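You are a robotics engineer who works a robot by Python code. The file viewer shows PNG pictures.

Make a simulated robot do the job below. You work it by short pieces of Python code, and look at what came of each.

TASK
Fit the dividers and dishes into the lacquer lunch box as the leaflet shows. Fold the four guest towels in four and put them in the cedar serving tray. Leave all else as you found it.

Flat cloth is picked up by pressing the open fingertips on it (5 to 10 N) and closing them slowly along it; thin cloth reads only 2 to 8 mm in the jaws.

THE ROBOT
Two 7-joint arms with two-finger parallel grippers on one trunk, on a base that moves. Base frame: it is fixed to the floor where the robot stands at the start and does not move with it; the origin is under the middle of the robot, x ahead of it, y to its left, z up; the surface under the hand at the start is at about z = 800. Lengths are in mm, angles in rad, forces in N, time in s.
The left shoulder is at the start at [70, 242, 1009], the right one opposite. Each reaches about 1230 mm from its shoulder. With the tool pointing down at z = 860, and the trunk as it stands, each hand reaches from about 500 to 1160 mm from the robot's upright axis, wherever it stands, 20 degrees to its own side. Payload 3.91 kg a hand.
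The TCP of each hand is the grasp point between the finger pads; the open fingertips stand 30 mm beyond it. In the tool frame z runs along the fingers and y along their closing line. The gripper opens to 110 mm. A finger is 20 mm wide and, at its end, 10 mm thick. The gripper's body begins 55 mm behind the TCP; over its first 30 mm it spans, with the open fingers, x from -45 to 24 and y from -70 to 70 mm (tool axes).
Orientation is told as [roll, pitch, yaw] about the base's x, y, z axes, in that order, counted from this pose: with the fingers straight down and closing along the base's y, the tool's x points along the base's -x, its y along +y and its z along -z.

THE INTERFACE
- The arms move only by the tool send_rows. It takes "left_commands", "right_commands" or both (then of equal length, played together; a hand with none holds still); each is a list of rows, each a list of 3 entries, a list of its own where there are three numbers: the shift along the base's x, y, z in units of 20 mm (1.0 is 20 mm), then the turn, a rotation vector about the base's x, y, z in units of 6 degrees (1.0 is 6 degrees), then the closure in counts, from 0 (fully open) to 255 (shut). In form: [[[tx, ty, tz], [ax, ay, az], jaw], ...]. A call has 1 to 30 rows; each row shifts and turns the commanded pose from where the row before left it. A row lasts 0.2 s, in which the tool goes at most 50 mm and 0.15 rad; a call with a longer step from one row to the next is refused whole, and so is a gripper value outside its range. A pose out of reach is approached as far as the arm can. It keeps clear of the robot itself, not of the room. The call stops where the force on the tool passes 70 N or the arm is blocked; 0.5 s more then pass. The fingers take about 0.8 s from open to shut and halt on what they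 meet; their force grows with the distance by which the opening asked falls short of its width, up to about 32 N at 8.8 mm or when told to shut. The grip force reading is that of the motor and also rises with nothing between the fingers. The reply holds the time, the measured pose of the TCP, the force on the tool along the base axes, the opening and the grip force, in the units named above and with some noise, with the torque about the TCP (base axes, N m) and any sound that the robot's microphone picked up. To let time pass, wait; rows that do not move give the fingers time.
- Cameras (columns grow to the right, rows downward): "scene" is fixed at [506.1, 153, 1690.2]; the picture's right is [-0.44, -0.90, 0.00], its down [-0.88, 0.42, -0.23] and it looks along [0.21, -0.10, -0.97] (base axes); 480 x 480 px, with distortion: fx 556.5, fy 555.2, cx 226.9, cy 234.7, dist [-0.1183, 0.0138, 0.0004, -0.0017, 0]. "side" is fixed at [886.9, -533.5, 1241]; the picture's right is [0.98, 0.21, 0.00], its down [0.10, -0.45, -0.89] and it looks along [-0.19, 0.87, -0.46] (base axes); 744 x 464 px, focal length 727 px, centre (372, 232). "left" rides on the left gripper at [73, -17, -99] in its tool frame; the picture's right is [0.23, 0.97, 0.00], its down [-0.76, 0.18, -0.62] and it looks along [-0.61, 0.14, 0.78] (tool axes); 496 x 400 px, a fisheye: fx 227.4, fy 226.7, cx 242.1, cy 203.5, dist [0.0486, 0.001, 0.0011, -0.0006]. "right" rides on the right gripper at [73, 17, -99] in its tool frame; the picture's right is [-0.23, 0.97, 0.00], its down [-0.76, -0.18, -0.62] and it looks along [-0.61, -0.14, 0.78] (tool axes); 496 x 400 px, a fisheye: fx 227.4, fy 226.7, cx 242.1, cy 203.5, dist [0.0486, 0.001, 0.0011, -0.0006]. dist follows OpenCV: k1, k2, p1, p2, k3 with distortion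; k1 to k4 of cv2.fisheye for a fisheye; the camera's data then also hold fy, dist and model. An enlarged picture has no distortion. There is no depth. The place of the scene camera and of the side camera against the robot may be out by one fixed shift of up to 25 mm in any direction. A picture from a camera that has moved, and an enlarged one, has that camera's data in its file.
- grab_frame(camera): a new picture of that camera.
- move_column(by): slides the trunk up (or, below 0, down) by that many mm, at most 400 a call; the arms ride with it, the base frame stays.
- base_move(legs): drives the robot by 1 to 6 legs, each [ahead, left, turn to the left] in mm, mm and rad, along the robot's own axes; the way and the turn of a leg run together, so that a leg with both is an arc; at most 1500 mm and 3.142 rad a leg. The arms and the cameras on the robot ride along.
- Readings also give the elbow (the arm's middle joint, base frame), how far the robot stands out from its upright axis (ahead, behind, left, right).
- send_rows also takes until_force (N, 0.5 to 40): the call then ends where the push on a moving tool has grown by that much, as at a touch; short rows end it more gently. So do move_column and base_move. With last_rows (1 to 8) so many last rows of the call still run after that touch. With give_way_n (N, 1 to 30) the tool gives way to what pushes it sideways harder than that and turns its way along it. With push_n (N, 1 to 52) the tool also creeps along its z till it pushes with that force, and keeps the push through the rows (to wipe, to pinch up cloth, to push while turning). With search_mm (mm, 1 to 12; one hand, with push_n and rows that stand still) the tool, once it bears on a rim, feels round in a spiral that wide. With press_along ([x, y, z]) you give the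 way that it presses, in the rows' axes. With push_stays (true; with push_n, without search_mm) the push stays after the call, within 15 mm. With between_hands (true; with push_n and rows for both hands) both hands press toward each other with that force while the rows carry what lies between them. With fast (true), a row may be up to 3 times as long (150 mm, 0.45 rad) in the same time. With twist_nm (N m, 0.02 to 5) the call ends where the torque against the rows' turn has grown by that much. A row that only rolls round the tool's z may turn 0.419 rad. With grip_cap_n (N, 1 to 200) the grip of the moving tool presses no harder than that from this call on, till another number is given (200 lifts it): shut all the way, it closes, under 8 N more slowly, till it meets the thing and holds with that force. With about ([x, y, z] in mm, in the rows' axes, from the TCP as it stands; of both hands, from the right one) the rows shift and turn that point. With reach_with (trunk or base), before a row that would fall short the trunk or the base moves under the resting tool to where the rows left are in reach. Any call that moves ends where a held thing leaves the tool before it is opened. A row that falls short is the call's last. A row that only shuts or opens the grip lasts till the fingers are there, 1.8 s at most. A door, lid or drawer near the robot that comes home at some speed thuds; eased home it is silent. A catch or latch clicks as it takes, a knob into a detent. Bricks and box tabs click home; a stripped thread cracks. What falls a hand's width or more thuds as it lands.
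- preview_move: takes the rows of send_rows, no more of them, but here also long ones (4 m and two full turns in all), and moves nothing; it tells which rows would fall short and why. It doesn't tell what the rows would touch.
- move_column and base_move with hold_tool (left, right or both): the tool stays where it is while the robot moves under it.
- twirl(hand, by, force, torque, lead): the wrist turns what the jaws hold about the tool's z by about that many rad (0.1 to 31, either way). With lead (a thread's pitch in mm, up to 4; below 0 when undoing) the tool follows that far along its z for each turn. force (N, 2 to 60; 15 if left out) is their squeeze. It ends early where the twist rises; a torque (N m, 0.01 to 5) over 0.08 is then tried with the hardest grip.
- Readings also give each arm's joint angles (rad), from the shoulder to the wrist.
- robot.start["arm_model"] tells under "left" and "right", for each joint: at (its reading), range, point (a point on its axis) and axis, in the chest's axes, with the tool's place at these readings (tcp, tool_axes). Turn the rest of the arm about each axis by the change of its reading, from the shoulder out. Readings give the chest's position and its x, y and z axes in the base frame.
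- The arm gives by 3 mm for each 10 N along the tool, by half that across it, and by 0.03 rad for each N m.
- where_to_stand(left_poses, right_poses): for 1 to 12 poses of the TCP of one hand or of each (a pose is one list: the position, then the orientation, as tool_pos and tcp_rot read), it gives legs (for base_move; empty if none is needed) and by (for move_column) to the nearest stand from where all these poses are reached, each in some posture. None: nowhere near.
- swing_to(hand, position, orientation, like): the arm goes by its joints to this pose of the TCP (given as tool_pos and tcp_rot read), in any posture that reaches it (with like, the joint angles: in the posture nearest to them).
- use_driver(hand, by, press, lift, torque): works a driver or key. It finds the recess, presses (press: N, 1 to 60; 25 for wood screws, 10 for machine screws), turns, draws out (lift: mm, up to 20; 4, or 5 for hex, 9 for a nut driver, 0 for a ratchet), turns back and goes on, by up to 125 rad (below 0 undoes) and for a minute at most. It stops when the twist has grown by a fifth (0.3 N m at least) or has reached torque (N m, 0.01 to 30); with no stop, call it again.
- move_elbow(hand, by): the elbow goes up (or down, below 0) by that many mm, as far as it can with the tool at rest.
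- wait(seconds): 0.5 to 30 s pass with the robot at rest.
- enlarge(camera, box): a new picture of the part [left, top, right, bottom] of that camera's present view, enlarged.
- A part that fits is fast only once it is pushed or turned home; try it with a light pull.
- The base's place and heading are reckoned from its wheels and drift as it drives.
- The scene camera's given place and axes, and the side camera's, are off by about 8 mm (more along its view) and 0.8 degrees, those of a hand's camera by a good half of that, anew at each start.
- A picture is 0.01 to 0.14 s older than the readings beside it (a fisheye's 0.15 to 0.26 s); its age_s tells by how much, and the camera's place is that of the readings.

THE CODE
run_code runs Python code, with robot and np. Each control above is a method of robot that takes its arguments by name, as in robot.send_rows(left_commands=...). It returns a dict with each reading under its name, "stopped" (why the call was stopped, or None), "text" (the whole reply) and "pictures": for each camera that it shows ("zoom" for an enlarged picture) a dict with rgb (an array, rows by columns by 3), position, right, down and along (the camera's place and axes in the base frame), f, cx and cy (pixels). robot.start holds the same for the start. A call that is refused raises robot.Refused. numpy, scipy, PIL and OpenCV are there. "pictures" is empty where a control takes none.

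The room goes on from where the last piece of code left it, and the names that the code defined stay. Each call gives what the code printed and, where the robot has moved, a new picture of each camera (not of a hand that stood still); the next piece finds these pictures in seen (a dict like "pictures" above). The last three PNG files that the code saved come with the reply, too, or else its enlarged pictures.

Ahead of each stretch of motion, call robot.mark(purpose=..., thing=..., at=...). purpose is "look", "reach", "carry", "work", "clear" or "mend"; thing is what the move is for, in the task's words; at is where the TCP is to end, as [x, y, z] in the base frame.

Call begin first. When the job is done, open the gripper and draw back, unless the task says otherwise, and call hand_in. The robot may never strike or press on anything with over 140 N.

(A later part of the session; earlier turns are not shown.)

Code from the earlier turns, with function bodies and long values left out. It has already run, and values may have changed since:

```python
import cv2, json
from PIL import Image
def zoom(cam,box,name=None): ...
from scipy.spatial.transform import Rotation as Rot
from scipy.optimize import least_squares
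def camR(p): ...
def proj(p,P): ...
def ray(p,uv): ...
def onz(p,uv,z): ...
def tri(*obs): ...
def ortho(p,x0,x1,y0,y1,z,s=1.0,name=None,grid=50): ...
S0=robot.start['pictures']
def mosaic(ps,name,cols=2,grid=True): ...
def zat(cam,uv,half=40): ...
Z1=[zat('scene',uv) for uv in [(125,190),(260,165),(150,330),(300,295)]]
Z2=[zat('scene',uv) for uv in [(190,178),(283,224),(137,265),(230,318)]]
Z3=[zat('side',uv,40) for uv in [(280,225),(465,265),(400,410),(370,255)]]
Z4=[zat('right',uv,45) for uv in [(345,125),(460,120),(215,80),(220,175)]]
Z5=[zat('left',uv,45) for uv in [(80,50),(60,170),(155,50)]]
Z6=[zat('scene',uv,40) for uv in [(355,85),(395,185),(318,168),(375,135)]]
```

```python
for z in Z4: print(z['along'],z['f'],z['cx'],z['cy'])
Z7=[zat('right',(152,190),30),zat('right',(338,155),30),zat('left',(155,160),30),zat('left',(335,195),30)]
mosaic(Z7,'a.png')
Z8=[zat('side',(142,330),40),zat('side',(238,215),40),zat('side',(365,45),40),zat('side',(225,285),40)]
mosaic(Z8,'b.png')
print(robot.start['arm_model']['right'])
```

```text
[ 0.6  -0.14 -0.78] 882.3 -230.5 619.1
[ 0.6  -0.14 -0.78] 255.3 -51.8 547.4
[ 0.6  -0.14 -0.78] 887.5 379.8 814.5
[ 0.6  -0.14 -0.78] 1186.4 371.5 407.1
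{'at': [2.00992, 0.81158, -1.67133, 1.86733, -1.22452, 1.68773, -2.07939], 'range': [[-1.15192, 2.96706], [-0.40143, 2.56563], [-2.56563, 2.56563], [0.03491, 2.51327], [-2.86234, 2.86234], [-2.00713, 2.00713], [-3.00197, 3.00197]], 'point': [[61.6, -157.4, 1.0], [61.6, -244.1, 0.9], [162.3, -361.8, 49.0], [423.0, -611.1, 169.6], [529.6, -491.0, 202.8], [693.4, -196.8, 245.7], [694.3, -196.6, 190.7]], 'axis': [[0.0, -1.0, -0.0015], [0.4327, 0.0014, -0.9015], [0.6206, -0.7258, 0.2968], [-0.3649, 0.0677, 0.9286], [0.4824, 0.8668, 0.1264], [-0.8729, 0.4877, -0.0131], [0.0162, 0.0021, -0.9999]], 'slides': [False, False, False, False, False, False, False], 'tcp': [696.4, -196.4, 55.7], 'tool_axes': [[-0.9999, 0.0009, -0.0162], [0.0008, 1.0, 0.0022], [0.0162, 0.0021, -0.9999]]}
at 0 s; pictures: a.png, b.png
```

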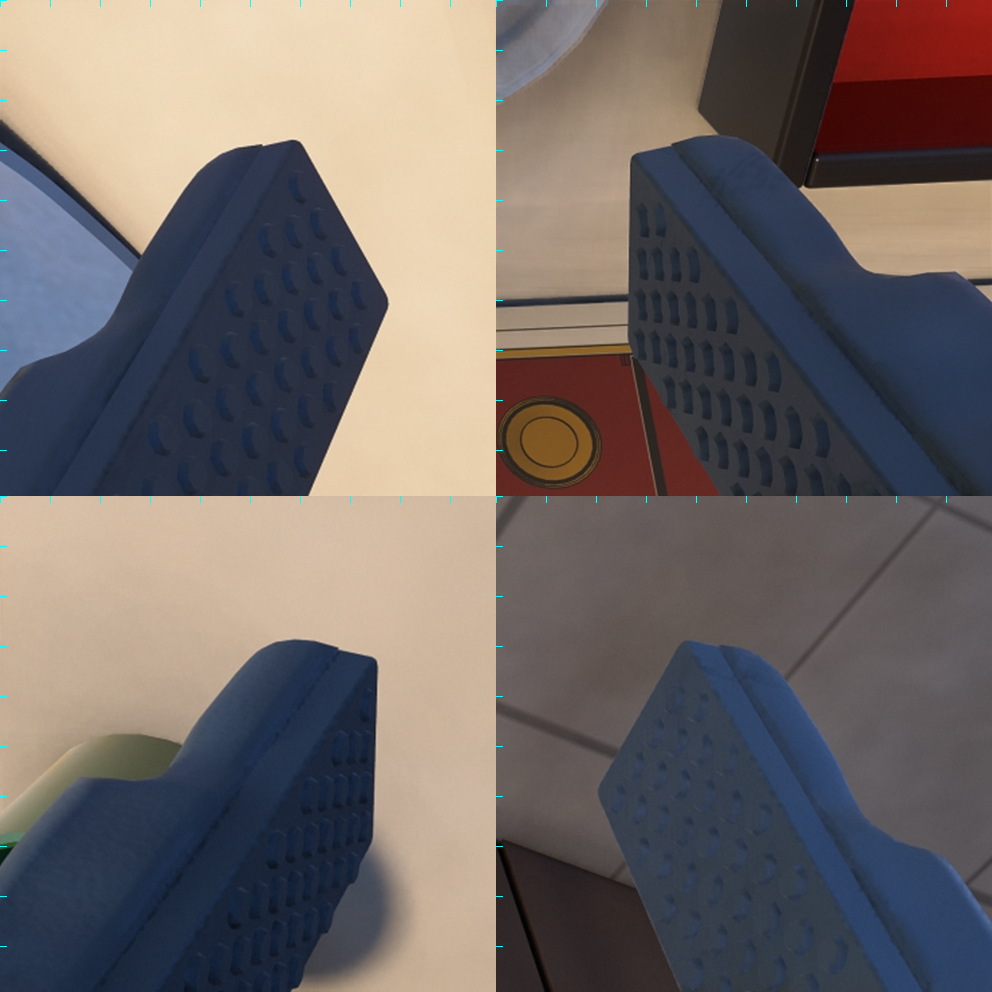

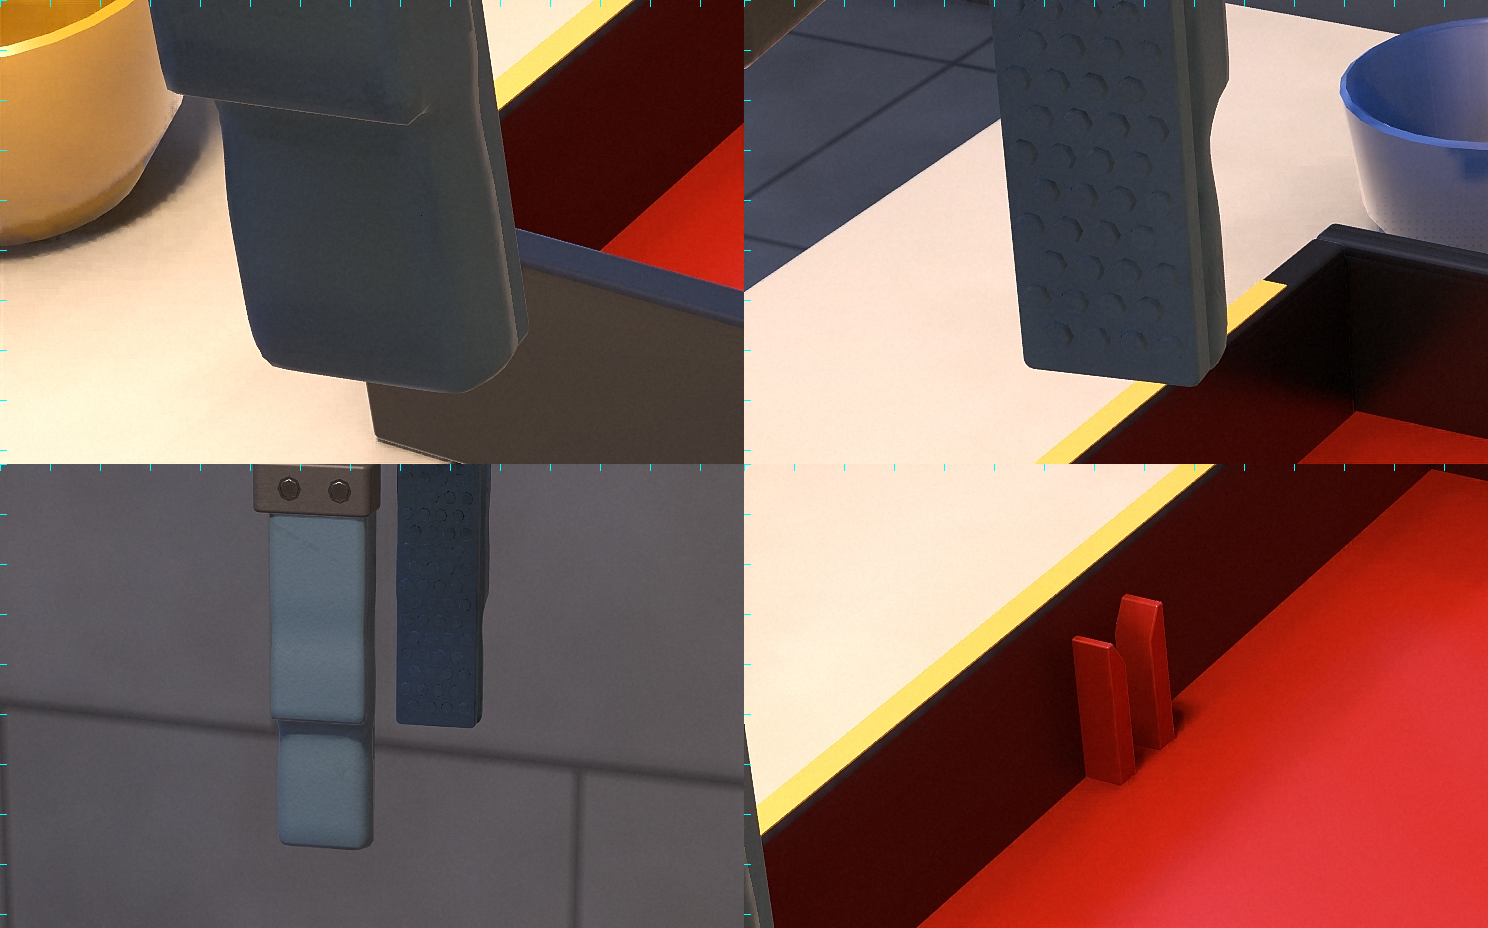

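```python
R0=np.diag([-1.,1,-1])
def toolR(rpy): return Rot.from_euler('xyz',rpy).as_matrix()@R0
ST=robot.start
def tp(st,h,v): return np.array(st[h+'_tool_pos'])+toolR(st[h+'_tcp_rot'])@np.array(v,float)
CAL={c:np.zeros(6) for c in ['scene','side','left','right']}
def fix(p,cam,cal=None):
    c=(cal or CAL)[cam]; R=camR(p); q=dict(p)
    U,_,Vt=np.linalg.svd(R); R=U@Vt
    q['position']=np.array(p['position'])+c[:3]@R
    R2=Rot.from_rotvec(c[3:]).as_matrix()@R
    q['right'],q['down'],q['along']=R2; return q
OBS=[]  # cam,pic,uv,id or point, sigma
def ob(cam,p,uv,pid,s=2.0): OBS.append((cam,p,np.array(uv,float),pid,s))
for a in [('scene',Z1[0],(150,225),'BL'),('side',Z3[1],(484,173),'BL'),('right',Z4[1],(286,465),'BL'),('left',Z5[1],(397,364),'BL'),
 ('scene',Z1[1],(278,133),'BR'),('side',Z3[2],(376,170),'BR',4),
 ('scene',Z1[2],(229,343),'FL'),('side',Z3[0],(345,165),'FL'),('left',Z5[0],(380,354),'FL'),
 ('scene',Z1[3],(333,273),'FR'),('right',Z4[1],(182,66),'FR'),
 ('scene',Z1[3],(212,278),'yRi'),('scene',Z1[3],(218,301),'yRo'),('right',Z4[1],(232,61),'yRo'),('right',Z4[1],(228,81),'yRi'),
 ('scene',Z1[2],(343,283),'yLi'),('scene',Z1[2],(347,307),'yLo'),('side',Z3[0],(275,222),'yLo'),('side',Z3[0],(299,227),'yLi'),('left',Z5[0],(318,327),'yLo'),('left',Z5[0],(319,340),'yLi'),
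 ('scene',Z6[0],(141,151),'Dfar'),('right',Z4[3],(361,412),'Dfar'),('scene',Z6[1],(184,318),'Dnear'),('right',Z4[2],(331,113),'Dnear'),
 ('scene',Z6[0],(315,109),'Lfar'),('right',Z4[3],(194,417),'Lfar'),('scene',Z6[1],(371,269),'Lnear'),('right',Z4[2],(125,123),'Lnear'),
 # rib tips (inner end of the ridge)
 ('scene',Z2[2],(243,198),'rLb'),('side',Z3[3],(410,186),'rLb'),('scene',Z2[2],(257,256),'rLf'),('side',Z3[3],(328,173),'rLf'),
 ('scene',Z2[3],(211,227),'rFl'),('side',Z8[3],(417,137),'rFl'),('scene',Z2[3],(273,210),'rFr'),('side',Z8[3],(367,180),'rFr'),
 ('side',Z3[0],(369,353),'floorFL'),('scene',Z1[2],(264,303),'floorFL',30),
 ]: ob(*a)
for cam,p,uv,h,v in [('right',Z7[0],(298,138),'right',(10,-55.1,30)),('right',Z7[0],(390,304),'right',(-10,-55.1,30)),('right',Z7[1],(135,155),'right',(10,55.1,30)),('right',Z7[1],(132,348),'right',(-10,55.1,30)),
 ('left',Z7[2],(378,160),'left',(10,-55.1,30)),('left',Z7[2],(373,346),'left',(-10,-55.1,30)),('left',Z7[3],(188,143),'left',(10,55.1,30)),('left',Z7[3],(101,299),'left',(-10,55.1,30)),
 ('side',Z8[1],(280,367),'right',(10,55.1,30)),('side',Z8[1],(453,387),'right',(-10,55.1,30)),('side',Z8[2],(396,260),'left',(10,55.1,30)),('side',Z8[2],(476,264),'left',(-10,55.1,30))]:
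    ob(cam,p,uv,tp(ST,h,v),6)
PTS={}
CONS=[lambda P:[(P[k][2]-P['BL'][2])/0.4 for k in ['BR','FL','FR','yRi','yRo','yLi','yLo']]+[(P['Dfar'][2]-P['Dnear'][2])/0.5,(P['Lfar'][2]-P['Lnear'][2])/0.5,
      (P['BL']-P['FL'])@(P['FR']-P['FL'])/250/0.5,(P['BL']-P['BR'])@(P['FR']-P['BR'])/250/0.5,(P['BL']-P['FL'])@(P['BR']-P['BL'])/250/0.5]]
def bundle(verbose=True):
    ids=sorted({o[3] for o in OBS if isinstance(o[3],str)})
    for i in ids:
        if i not in PTS:
            oo=[(fix(o[1],o[0]),o[2]) for o in OBS if isinstance(o[3],str) and o[3]==i]
            PTS[i]=tri(*oo)[0] if len(oo)>1 else onz(oo[0][0],oo[0][1],820)
    cams=list(CAL)
    x0=np.r_[np.concatenate([CAL[c] for c in cams]),np.concatenate([PTS[i] for i in ids])]
    def un(x): return {c:x[6*k:6*k+6] for k,c in enumerate(cams)},{i:x[24+3*k:27+3*k] for k,i in enumerate(ids)}
    def res(x):
        cal,P=un(x); r=[]
        for cam,p,uv,pid,s in OBS:
            r+=list((proj(fix(p,cam,cal),P[pid] if isinstance(pid,str) else pid)[0]-uv)/s)
        for c in cams:
            sp,sr=(14,0.012) if c in('scene','side') else (3.5,0.007)
            r+=list(cal[c][:3]/sp)+list(cal[c][3:]/sr)
        for f in CONS: r+=list(f(P))
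        return np.array(r)
    s=least_squares(res,x0,x_scale='jac',loss='soft_l1',f_scale=2); cal,P=un(s.x); CAL.update(cal);PTS.update(P)
    cov=np.linalg.pinv(s.jac.T@s.jac); sd=np.sqrt(np.diag(cov))
    if verbose:
        for c in cams: print(c,CAL[c][:3],np.degrees(CAL[c][3:]))
        for k,i in enumerate(ids): print(i,PTS[i],sd[24+3*k:27+3*k])
        r=res(s.x)
        for k,o in enumerate(OBS):
            if np.abs(r[2*k:2*k+2]).max()>1.5: print('res',k,o[0],o[3],r[2*k:2*k+2]*o[4])
bundle()
```

```text
scene [-13.25   9.17   5.1 ] [-1.14 -0.29 -0.02]
side [-3.21 -4.5  27.49] [ 0.06 -0.21  0.46]
left [-4.2  -1.03 -3.56] [-0.08  0.41  0.58]
right [ 0.19 -0.01  3.24] [ 0.48 -0.46 -0.06]
BL [853.   203.09 844.09] [1.02 1.27 0.93]
BR [805.96 -54.46 844.12] [1.02 1.1  0.96]
Dfar [ 882.09 -233.21  845.12] [1.51 1.08 2.18]
Dnear [ 643.57 -188.04  845.12] [0.85 0.82 2.18]
FL [595.23 250.27 843.83] [0.78 1.31 0.98]
FR [548.18  -7.46 844.02] [0.88 1.2  1.  ]
Lfar [ 872.02 -287.31  844.53] [1.65 1.37 2.6 ]
Lnear [ 633.25 -242.45  844.54] [0.94 1.   2.61]
floorFL [601.66 240.27 804.55] [2.9  7.63 4.46]
rFl [588.73 126.19 834.9 ] [0.77 1.28 1.04]
rFr [585.59 109.91 834.6 ] [0.77 1.27 1.04]
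rLb [730.08 210.14 834.64] [0.83 1.32 1.1 ]
rLf [713.39 212.75 834.31] [0.82 1.34 1.11]
yLi [596.19 218.54 844.33] [0.78 1.32 0.96]
yLo [590.4  220.08 844.2 ] [0.79 1.32 0.96]
yRi [560.24  21.15 844.22] [0.88 1.27 1.  ]
yRo [554.31  22.26 844.13] [0.89 1.28 1.  ]
at 0 s; pictures: none, as the robot has not moved
```

```python
za=zoom('right',[0,0,140,140],'a.png'); print(za['f'],za['cx'],za['cy'])
zb=zoom('right',[0,60,100,200],'b.png'); print(zb['f'],zb['cx'],zb['cy'])
ortho(fix(za,'right'),100,1000,-1800,-200,800,0.7,'c.png',100);
```

```text
269.6 578.0 578.0
233.2 499.9 499.9
at 0 s; pictures: a.png, b.png, c.png
```

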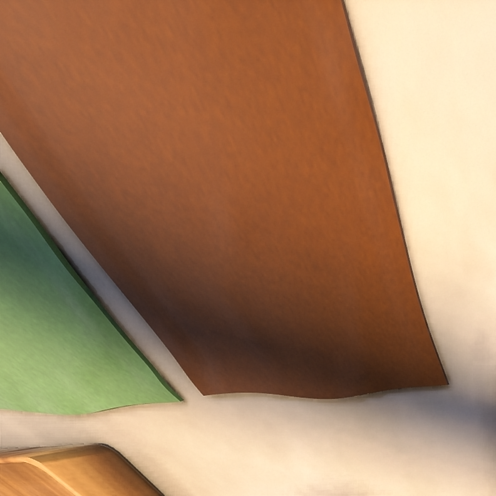

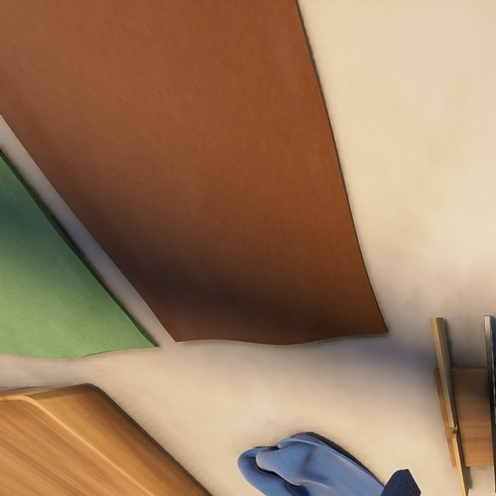

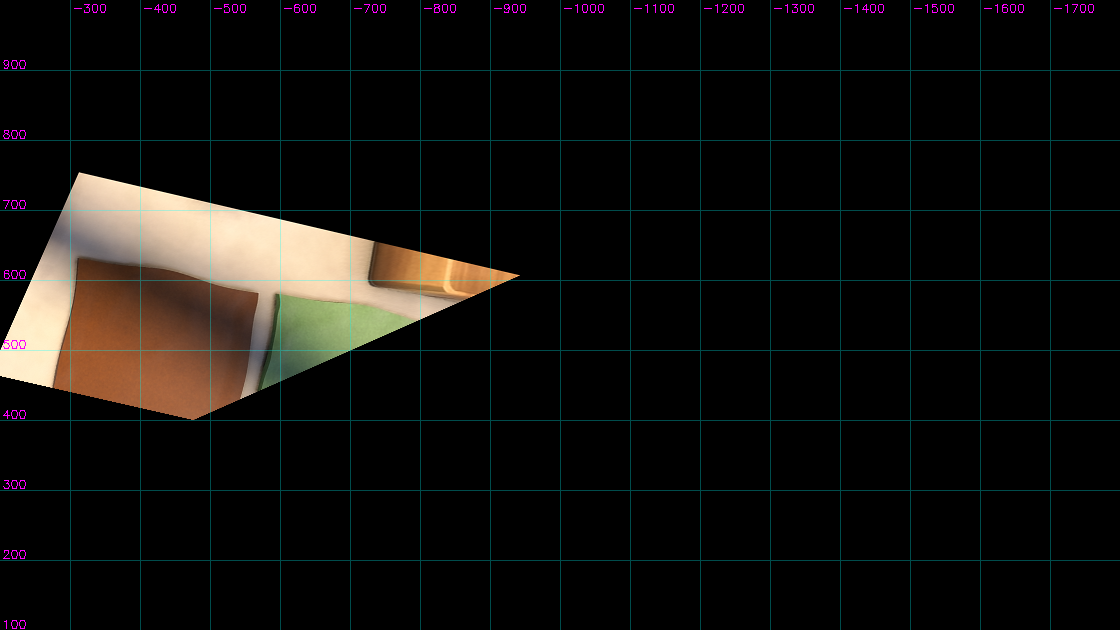

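```python
F=lambda p,c: fix(p,c)
print('rack near corner',tri((F(Z6[1],'scene'),(32,203)),(F(Z4[2],'right'),(398,302))))
print('rack far corner',tri((F(Z6[0],'scene'),(120,361)),(F(Z4[3],'right'),(408,228))))
def zat_xy(p,uv,xy):
    d=ray(p,uv)[0]; t=((np.array(xy[:2])-p['position'][:2])@d[:2])/(d[:2]@d[:2]); return p['position']+t*d
n=np.array([np.sin(np.radians(10.6)),np.cos(np.radians(10.6)),0])
print('dark bottom',zat_xy(F(Z6[0],'scene'),(106,223),PTS['Dfar']+3*n),PTS['Dfar']+3*n)
print('dark bottom',zat_xy(F(Z6[1],'scene'),(137,368),PTS['Dnear']+3*n),PTS['Dnear']+3*n)
print('light bottom',zat_xy(F(Z6[0],'scene'),(274,182),PTS['Lfar']+3*n))
print('thick',np.linalg.norm(onz(F(Z4[2],'right'),(319,114),845)-onz(F(Z4[2],'right'),(342,113),845)),np.linalg.norm(onz(F(Z4[2],'right'),(114,124),845)-onz(F(Z4[2],'right'),(135,123),845)))
for a,b in [('Lnear','Lfar'),('Dnear','Dfar'),('FL','BL'),('FR','BR'),('FR','FL'),('BR','BL')]:
    d=PTS[b]-PTS[a]; print(a,b,np.linalg.norm(d),np.degrees(np.arctan2(d[1],d[0])),(PTS[a]+PTS[b])/2)
print('table z from box bottom',zat_xy(F(Z3[2],'side'),(368,418),PTS['BR']))
print('notch', onz(F(Z4[3],'right'),(136,38),845),onz(F(Z4[3],'right'),(138,92),845))
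def state(r):
    global ST; ST=r
    for h in ['left','right']: print(h,np.array(r[h+'_tool_pos']),np.degrees(r[h+'_tcp_rot']),'F',r[h+'_force'],'w',r[h+'_width'],'g',r[h+'_grip_force']) if h+'_tool_pos' in r else None
    print('t',r['clock'],'stopped',r['stopped'])
def jaw(w): return float(np.clip(round((110-w)/110*255),0,255))
def YR(yaw,pitch=0,roll=0): return Rot.from_euler('xyz',[roll,pitch,yaw],degrees=True)
def to_rows(P,Rs,J):
    rows=[]
    for i in range(1,len(P)):
        rows.append([list(map(float,(P[i]-P[i-1])/20)),list(map(float,np.degrees((Rs[i]*Rs[i-1].inv()).as_rotvec())/6)),int(round(J[i]))])
    return rows
def path(h,wps,v=40,w=0.13,n=None,start=None,j0=None,rnd=35,ease=True):
    """wps: list of (pos, Rot or None, jaw or None); corners rounded; eased in and out"""
    p0,r0=start if start else (np.array(ST[h+'_tool_pos'],float),Rot.from_euler('xyz',ST[h+'_tcp_rot']))
    P=[p0];Rs=[r0];J=[JAW[h] if j0 is None else j0]
    for p,r,j in wps: P.append(np.array(p,float) if p is not None else P[-1]);Rs.append(r if r is not None else Rs[-1]);J.append(j if j is not None else J[-1])
    rv=[np.zeros(3)]
    dp=[];dr=[];dj=[]
    ds=0.02
    for i in range(1,len(P)):
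        a=(Rs[i]*Rs[i-1].inv()).as_rotvec(); L=max(np.linalg.norm(P[i]-P[i-1])/v,np.linalg.norm(a)/w,0.05); m=max(int(np.ceil(L/ds)),1)
        for k in range(m): dp.append((P[i]-P[i-1])/m);dr.append(a/m);dj.append((J[i]-J[i-1])/m)
    dp,dr,dj=map(np.array,(dp,dr,dj)); K=max(int(rnd/v/ds),1) if len(wps)>1 else 1
    if ease: K=max(K,int(1.0/ds)) if len(wps)==1 else K
    ker=np.ones(K)/K
    cv=lambda a: np.stack([np.convolve(a[:,c],ker) for c in range(a.shape[1])],1)
    dp,dr,dj=cv(dp),cv(dr),cv(dj[:,None])[:,0]
    N=n or max(int(np.ceil(len(dp)*ds-1e-6)),1)
    idx=np.round(np.linspace(0,len(dp),N+1)).astype(int)
    PP=[p0];RR=[r0];JJ=[J[0]]
    for a,b in zip(idx[:-1],idx[1:]):
        PP.append(PP[-1]+dp[a:b].sum(0));RR.append(Rot.from_rotvec(dr[a:b].sum(0))*RR[-1]);JJ.append(JJ[-1]+dj[a:b].sum())
    e=(Rs[-1]*RR[-1].inv()).as_rotvec()
    RR=[Rot.from_rotvec(e*k/N)*r for k,r in enumerate(RR)]
    return to_rows(PP,RR,np.clip(JJ,0,255))
JAW={'left':0,'right':0}
def still(h,n=1,j=None): return [[[0,0,0],[0,0,0],int(JAW[h] if j is None else j)] for _ in range(n)]
def send(left=None,right=None,quiet=False,**kw):
    a={}
    if left: a['left_commands']=left
    if right: a['right_commands']=right
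    r=robot.send_rows(**a,**kw)
    if left: JAW['left']=left[-1][2]
    if right: JAW['right']=right[-1][2]
    global ST
    ST={**ST,**r}
    if not quiet:
        for h in (['left'] if left else [])+(['right'] if right else []): print(h,np.array(ST[h+'_tool_pos']),np.degrees(ST[h+'_tcp_rot']),'F',ST[h+'_force'],'w',ST[h+'_width'],'g',ST[h+'_grip_force'])
        print(' t',r['clock'],'stopped',r['stopped'],[l for l in r['text'].split('\n') if not l.startswith(('left_','right_','clock','trunk','robot x','stands','chest'))])
    return r
def go(h,wps,kw={},**k): return send(**{h:path(h,wps,**k)},**kw)
def prev(h,wps):
    p=np.array(ST[h+'_tool_pos'],float); r=Rot.from_euler('xyz',ST[h+'_tcp_rot']);P=[p];Rs=[r]
    for a,b,_ in wps: P.append(np.array(a,float));Rs.append(b if b is not None else Rs[-1])
    o=robot.preview_move(**{h+'_commands':to_rows(P,Rs,[JAW[h]]*len(P))}); print(o['text'])
LC=(PTS['Lfar']+PTS['Lnear'])/2; DC=(PTS['Dfar']+PTS['Dnear'])/2; BC=sum(PTS[k] for k in['FL','FR','BL','BR'])/4
print(LC,DC,BC)
prev('right',[((*LC[:2],900),YR(-10.6),0),((*LC[:2],857),None,0),((*LC[:2],940),None,0),((*BC[:2],930),YR(-100.4),0),((*BC[:2],855),None,0)])
```

```text
rack near corner (array([ 697.42, -180.16,  812.02]), [1.4, 1.4])
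rack far corner (array([ 835.22, -206.78,  815.85]), [0.2, 0.2])
dark bottom [ 882.65 -230.26  805.45] [ 882.65 -230.27  845.12]
dark bottom [ 643.06 -185.51  804.28] [ 644.13 -185.09  845.12]
light bottom [ 872.52 -284.41  805.12]
thick 6.15074010649817 5.6659371379297685
Lnear Lfar 242.95266624131924 -10.64181712271709 [ 752.64 -264.88  844.54]
Dnear Dfar 242.75920571771536 -10.7244414554424 [ 762.83 -210.63  845.12]
FL BL 262.0503309847081 -10.370747396562855 [724.11 226.68 843.96]
FR BR 262.02636707722905 -10.333904826509563 [677.07 -30.96 844.07]
FR FL 261.9842341269543 79.65471081027877 [571.71 121.4  843.93]
BR BL 261.8156692320701 79.64949531064487 [829.48  74.32 844.11]
table z from box bottom [806.32 -54.41 798.78]
notch [ 746.21 -261.48  845.  ] [ 760.45 -266.12  845.  ]
[ 752.64 -264.88  844.54] [ 762.83 -210.63  845.12] [700.59  97.86 844.02]
every row is in reach
at 0 s; pictures: scene, side
```

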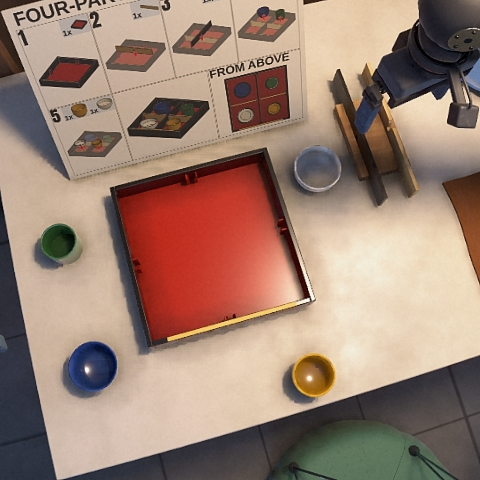

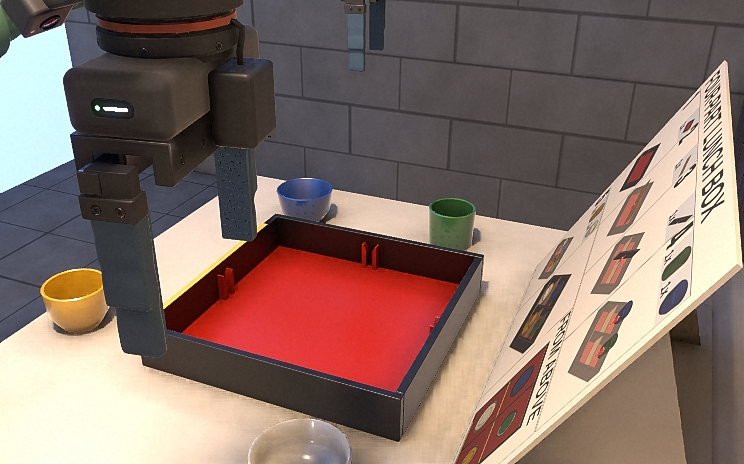

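```python
robot.mark(purpose='reach',thing='light divider',at=[float(LC[0]),float(LC[1]),852.])
r=go('right',[((LC[0],LC[1],930),YR(-10.64),jaw(36)),((LC[0],LC[1],895),None,None)])
Za=[zat('right',proj(fix(r['pictures']['right'],'right'),P)[0],40) for P in [PTS['Lnear']*.8+.2*LC,LC]]+[zat('scene',(400,185)),zat('scene',(355,85))] if 'right' in r['pictures'] else None
print(r['pictures'].keys())
if Za: mosaic(Za,'a.png')
```

```text
right [ 751.8 -265.9  895.7] [  0.    -0.11 -10.37] F [0.0, 0.1, 0.1] w 35.3 g 0.1
 t 2.3 stopped None ["right joints allow a turn about the tool's z of: [5.061, -0.873]"]
dict_keys([])
at 2 s; pictures: scene, right, side
```

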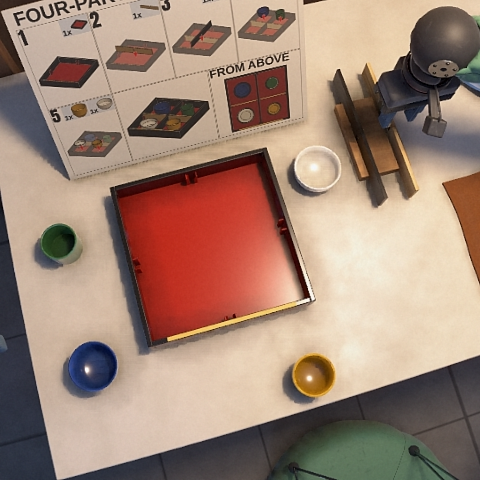

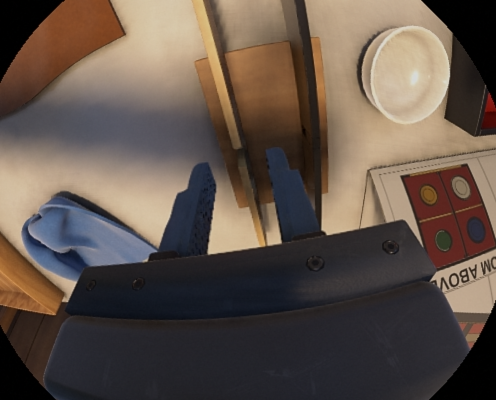

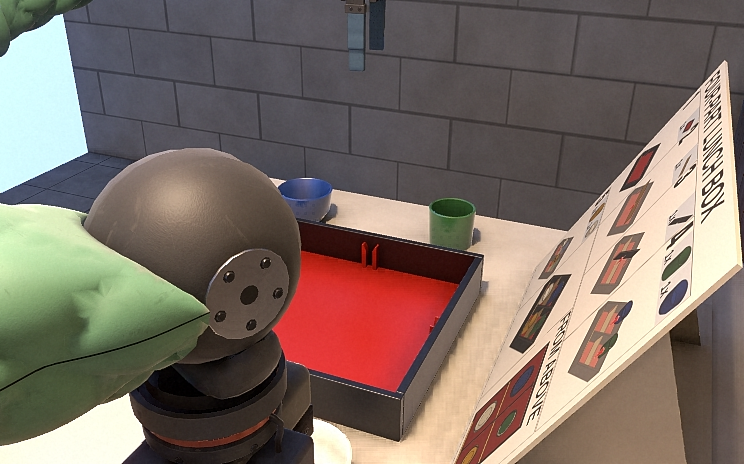

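```python
def marks(p,cam,pts,col=(0,255,0)):
    q=dict(p); im=p['rgb'].copy()
    for u in proj(fix(p,cam),pts):
        if np.all(np.abs(u)<3000): cv2.drawMarker(im,tuple(int(round(x)) for x in u),col,cv2.MARKER_CROSS,7,1)
    q['rgb']=im; return q
Za=[zat('right',(240,160),35),zat('right',(255,225),35),zoom('right',[170,0,320,100]),zat('right',(455,100),40)]
fp=[tp(ST,'right',(x,y*ST['right_width']/2,30)) for x in(-10,10) for y in (-1,1)]
mosaic([marks(z,'right',[PTS[k] for k in ['Lfar','Lnear','Dfar','Dnear','BR']]+[LC]+fp) for z in Za],'a.png')
```

```text
at 2 s; pictures: a.png
```

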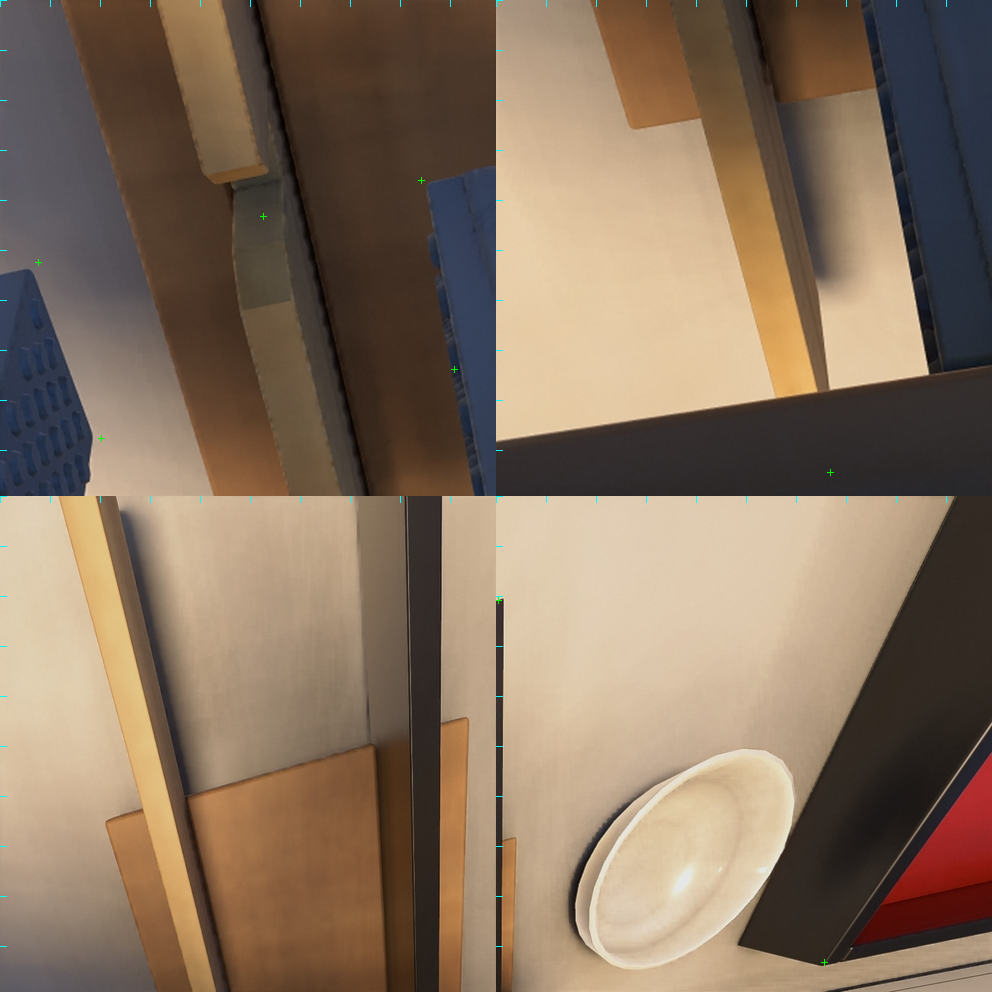

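```python
ob('right',Za[0],(232,165),'nN',4);ob('right',Za[0],(267,304),'nF',4);ob('right',Z4[3],(138,92),'nF');ob('scene',Z6[3],(329,151),'nF');ob('scene',Z6[3],(344,200),'nN',3)
ob('right',Za[3],(330,468),'BR')
CONS.append(lambda P:list(((P['nN']+P['nF'])/2-(P['Lfar']+P['Lnear'])/2)/0.4))
bundle(False)
for k in CAL: print(k,CAL[k][:3],np.degrees(CAL[k][3:]))
LC=(PTS['Lfar']+PTS['Lnear'])/2; DC=(PTS['Dfar']+PTS['Dnear'])/2; BC=sum(PTS[k] for k in['FL','FR','BL','BR'])/4
print(LC,DC,BC,PTS['nN'],PTS['nF'])
r=go('right',[((LC[0],LC[1],852.5),YR(-10.64),jaw(22))],v=20)
```

```text
scene [-15.17   9.94   5.22] [-1.26 -0.48  0.03]
side [-2.74 -4.96 26.21] [ 0.13 -0.18  0.45]
left [-3.75 -0.95 -3.61] [-0.1   0.56  0.69]
right [ 1.12 -0.59  2.7 ] [ 0.73 -0.16  0.14]
[ 753.54 -266.57  844.82] [ 763.07 -211.69  846.82] [701.01  96.55 844.09] [ 746.55 -265.61  843.36] [ 761.01 -267.63  846.28]
right [ 753.3 -266.1  852.4] [  0.23  -0.11 -10.89] F [0.1, 0.0, 0.1] w 20.9 g 0.0
 t 3.7 stopped None ["right joints allow a turn about the tool's z of: [5.061, -0.873]"]
at 4 s; pictures: scene, right, side
```

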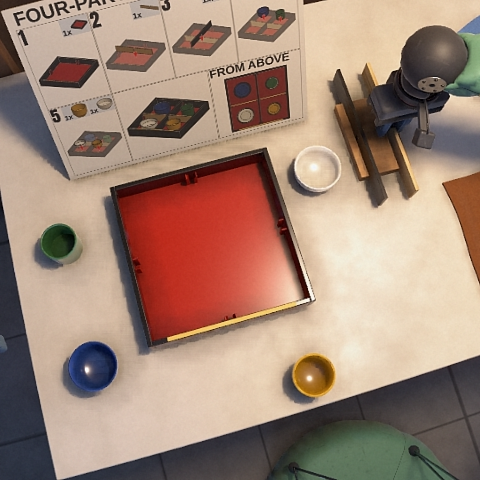

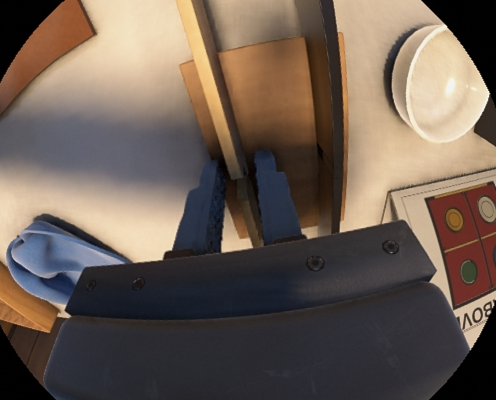

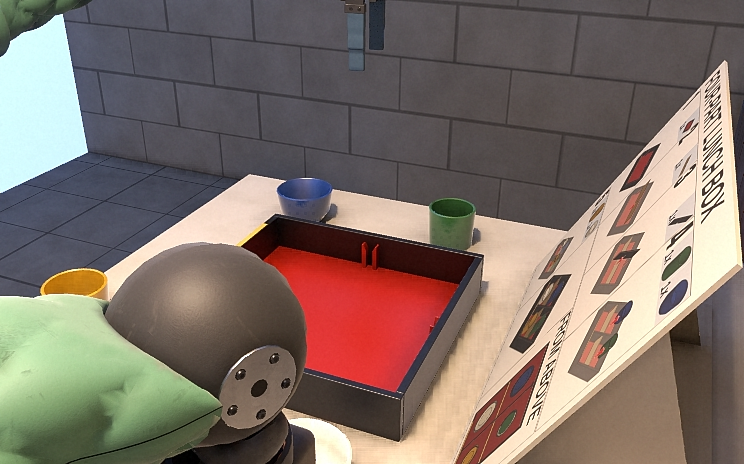

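```python
r=send(right=still('right',1,255)+still('right',1,255))
Zb=[zat('right',(240,180),40),zat('scene',(400,185)),zat('scene',(355,85)),zoom('right',[150,0,300,100])]
mosaic([marks(z,c,[PTS[k] for k in ['Lfar','Lnear','Dfar','Dnear','nN','nF']]) for z,c in zip(Zb,['right','scene','scene','right'])],'a.png')
```

```text
right [ 753.1 -266.7  852.7] [  0.23   0.   -10.89] F [-0.1, 0.1, 0.1] w 5.8 g 31.5
 t 4.5 stopped None ["right joints allow a turn about the tool's z of: [5.061, -0.873]"]
at 5 s; pictures: scene, right, side, a.png
```

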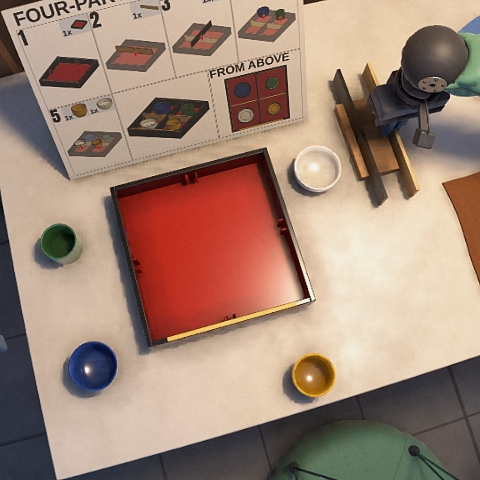

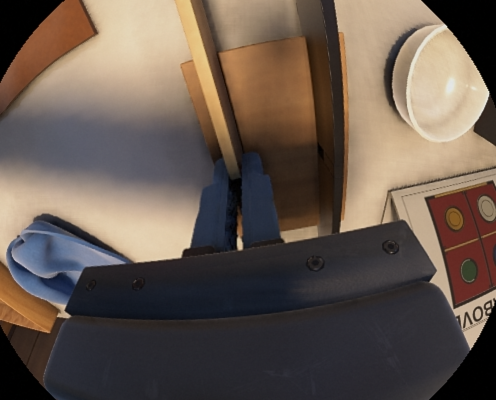

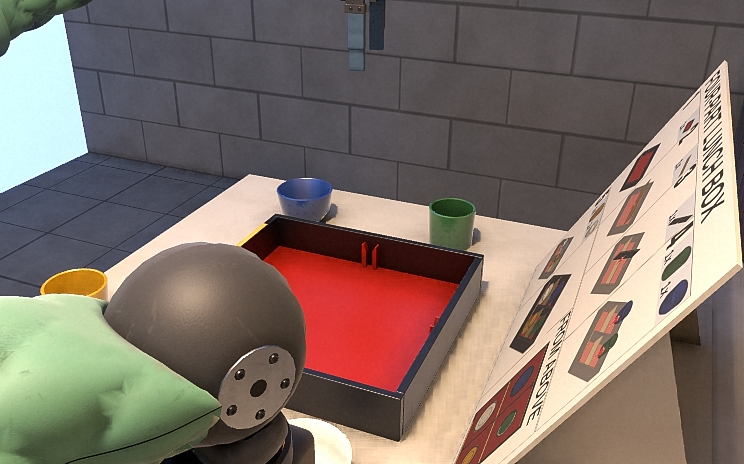

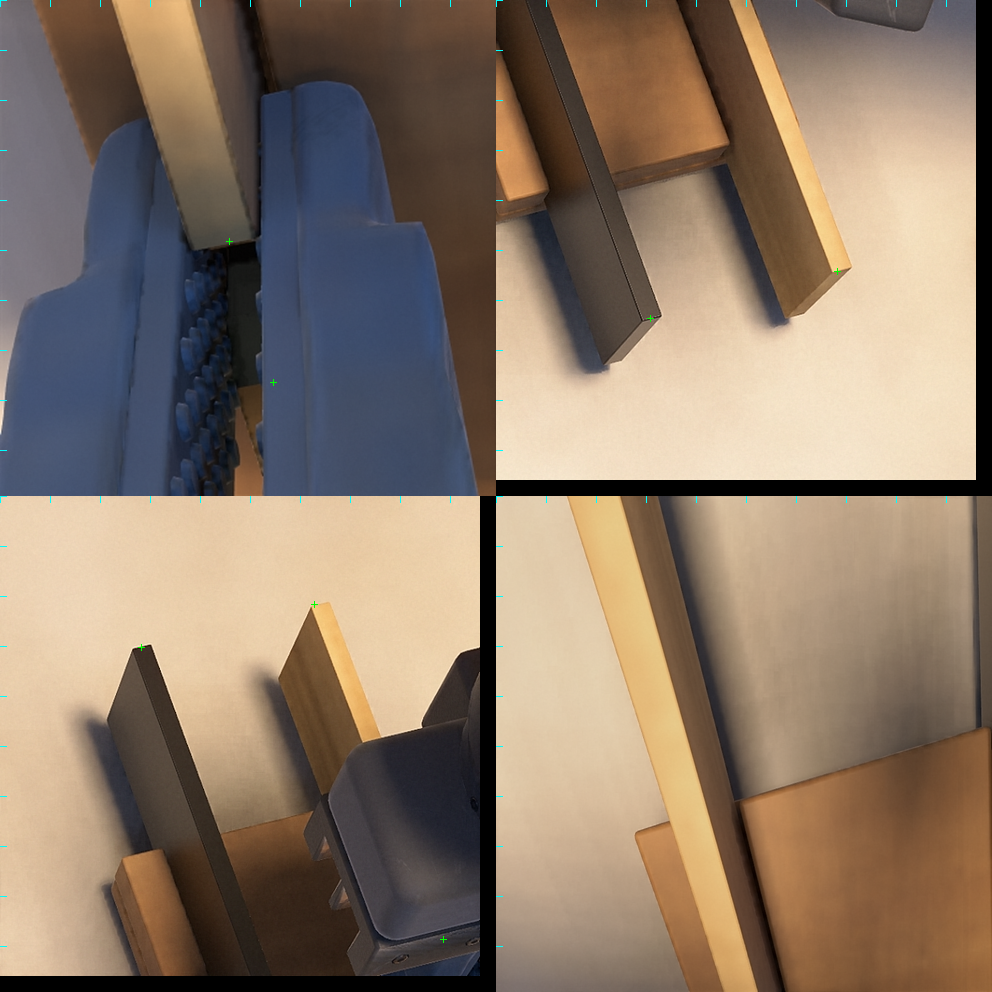

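```python
GP=np.array(ST['right_tool_pos'])
robot.mark(purpose='carry',thing='light divider',at=[float(BC[0]),float(BC[1]),853.])
r=go('right',[((GP[0],GP[1],925),None,None),((715,-30,940),YR(-90),None),((BC[0],BC[1],925),YR(-100.35),None),((BC[0],BC[1],899),None,None)],v=35,rnd=30)
```

```text
right [700.9  96.1 898.8] [ -0.29   0.11 -99.98] F [0.0, -0.1, 0.0] w 5.4 g 32.2
 t 8.6 stopped None ["right joints allow a turn about the tool's z of: [3.491, -2.967]"]
at 9 s; pictures: scene, right, side
```

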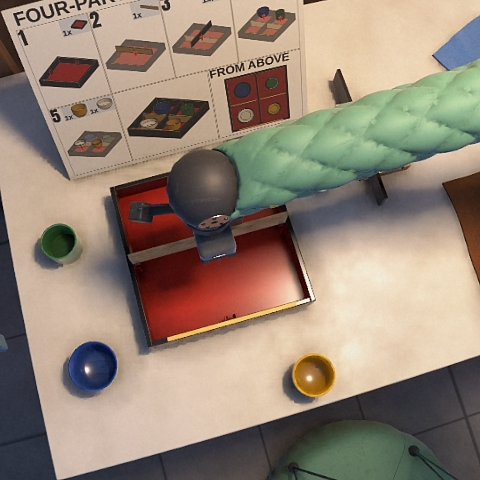

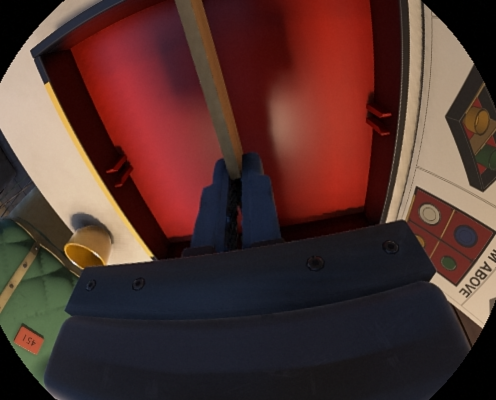

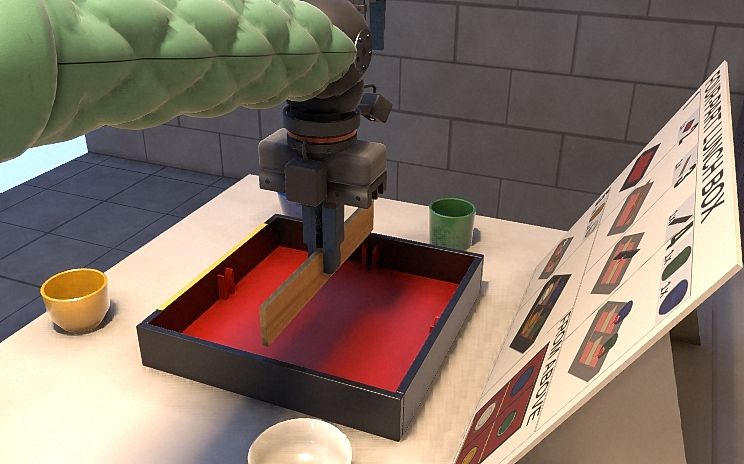

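```python
Zc=[zat('scene',(132,260)),zat('scene',(285,215)),zat('right',(122,165),35),zat('right',(378,113),35)]
KP=[PTS[k] for k in ['rLb','rLf','rFl','rFr','FL','FR','BL','BR','yLi','yLo']]
mosaic([marks(z,c,KP) for z,c in zip(Zc,['scene','scene','right','right'])],'a.png')
Zd=[zat('side',(275,325)),zat('side',(365,235)),zat('left',(75,110),45),zat('right',(50,65),40)]
mosaic([marks(z,c,KP) for z,c in zip(Zd,['side','side','left','right'])],'b.png')
```

```text
at 9 s; pictures: a.png, b.png
```

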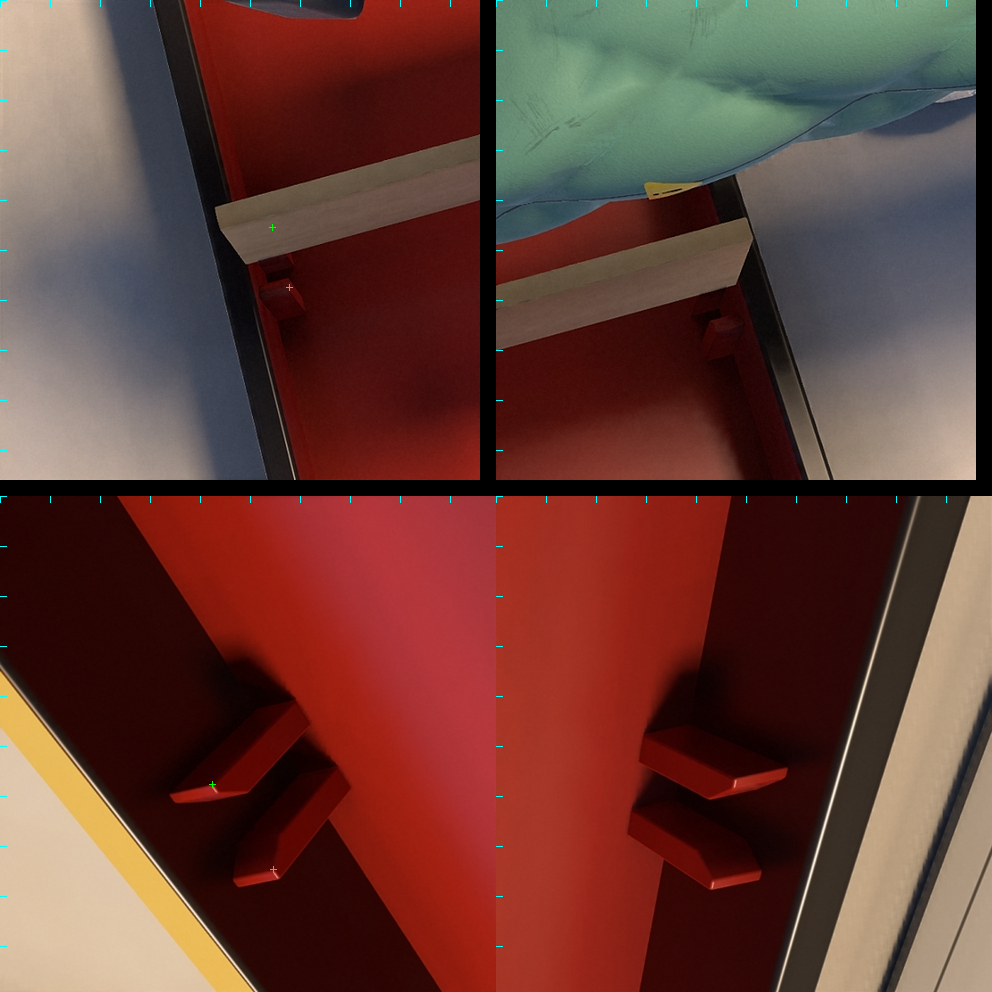

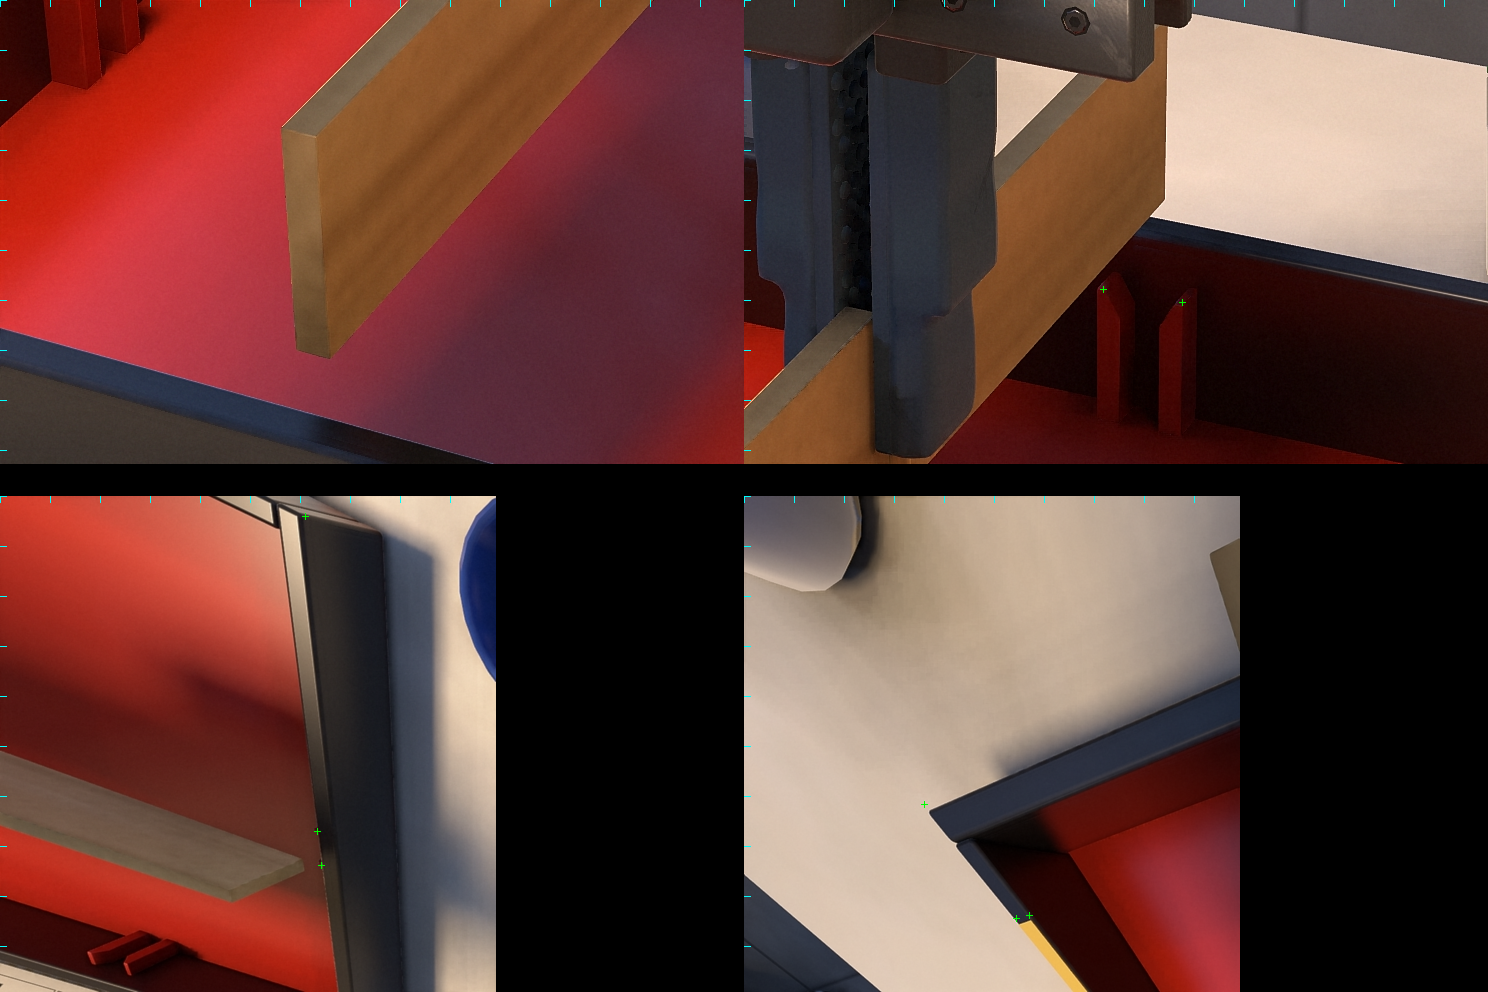

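```python
for a in [('scene',Zc[1],(257,239),'hRtf'),('scene',Zc[1],(250,218),'hRtb'),('scene',Zc[1],(240,285),'hRbf'),('side',Zd[0],(283,127),'hRtf'),('side',Zd[0],(317,137),'hRtb'),('side',Zd[0],(297,350),'hRbf'),
 ('scene',Zc[0],(215,207),'hLtb'),('scene',Zc[0],(220,228),'hLtf'),('scene',Zc[0],(246,264),'hLbf'),('left',Zd[2],(231,393),'hLtf'),('left',Zd[2],(234,406),'hLtb'),('left',Zd[2],(302,363),'hLbf'),('left',Zd[2],(304,374),'hLbb'),('side',Zd[1],(421,199),'hLbb'),
 ('right',Zc[2],(215,293),'rFl',4),('right',Zc[2],(276,377),'rFr',4),('right',Zd[3],(184,315),'FL',4),('right',Zd[3],(287,424),'yLi',4),('right',Zd[3],(275,427),'yLo',4)]: ob(*a)
bundle(False)
for k in CAL: print(k,CAL[k][:3],np.degrees(CAL[k][3:]))
BC=sum(PTS[k] for k in['FL','FR','BL','BR'])/4
d=PTS['BL']-PTS['FL']+PTS['BR']-PTS['FR']; BYAW=np.degrees(np.arctan2(d[1],d[0])); RB=YR(BYAW).as_matrix(); print(BC,BYAW)
inb=lambda P: (np.array(P)-[BC[0],BC[1],0])@RB
outb=lambda P: RB@np.array(P,float)+[BC[0],BC[1],0]
for k in PTS:
    if k[0] in 'hr' or k in('FL','BR','floorFL'): print(k,inb(PTS[k]))
print('tcp',inb(ST['right_tool_pos']))
```

```text
scene [-14.33  10.3    6.23] [-1.3  -0.47  0.01]
side [-2.62 -4.96 26.34] [ 0.13 -0.15  0.43]
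left [-3.3  -0.82 -3.65] [-0.14  0.72  0.74]
right [ 1.29 -0.64  2.49] [ 0.74 -0.09  0.14]
[700.9   95.88 844.47] -10.317810562179169
BR [ 130.78 -130.62  844.74]
FL [-130.85  130.71  844.26]
floorFL [-122.71  121.93  805.17]
rFl [-115.04    7.78  835.54]
rFr [-115.21   -8.74  835.21]
rLb [  8.82 115.51 835.12]
rLf [ -8.04 115.08 834.79]
hLbb [  2.66 121.22 854.12]
hLbf [ -4.07 122.31 855.78]
hLtb [  2.34 122.4  894.27]
hLtf [ -3.2  122.35 894.28]
hRbf [  -2.22 -120.63  852.92]
hRtb [   3.93 -120.59  892.7 ]
hRtf [  -1.78 -120.57  892.94]
tcp [ -0.04   0.22 898.8 ]
at 9 s; pictures: none, as the robot has not moved
```

```python
dxy=RB@np.array([0,-0.8,0])
rows=[[[dxy[0]/20,dxy[1]/20,-0.15],[0,0,-0.33/6],255]]+[[[0,0,-0.25],[0,0,0],255]]*8+[[[0,0,-0.125],[0,0,0],255]]*4
r=send(right=rows,until_force=6)
Ze=[zat('scene',(132,260)),zat('scene',(285,220)),zat('side',(365,255)),zat('side',(275,345))]
mosaic(Ze,'a.png')
```

```text
right [701.7  96.1 850.5] [  -0.29    0.   -100.5 ] F [0.1, 0.2, 1.8] w 5.4 g 32.1
 t 11.9 stopped stopped in row 13 (right hand): the force on the tool changed by as much as was asked; the commanded pose now lies on the row's line, as far along as the tool got ["right joints allow a turn about the tool's z of: [3.491, -2.967]", "stopped in row 13 (right hand): the force on the tool changed by as much as was asked; the commanded pose now lies on the row's line, as far along as the tool got"]
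at 12 s; pictures: scene, right, side, a.png
```

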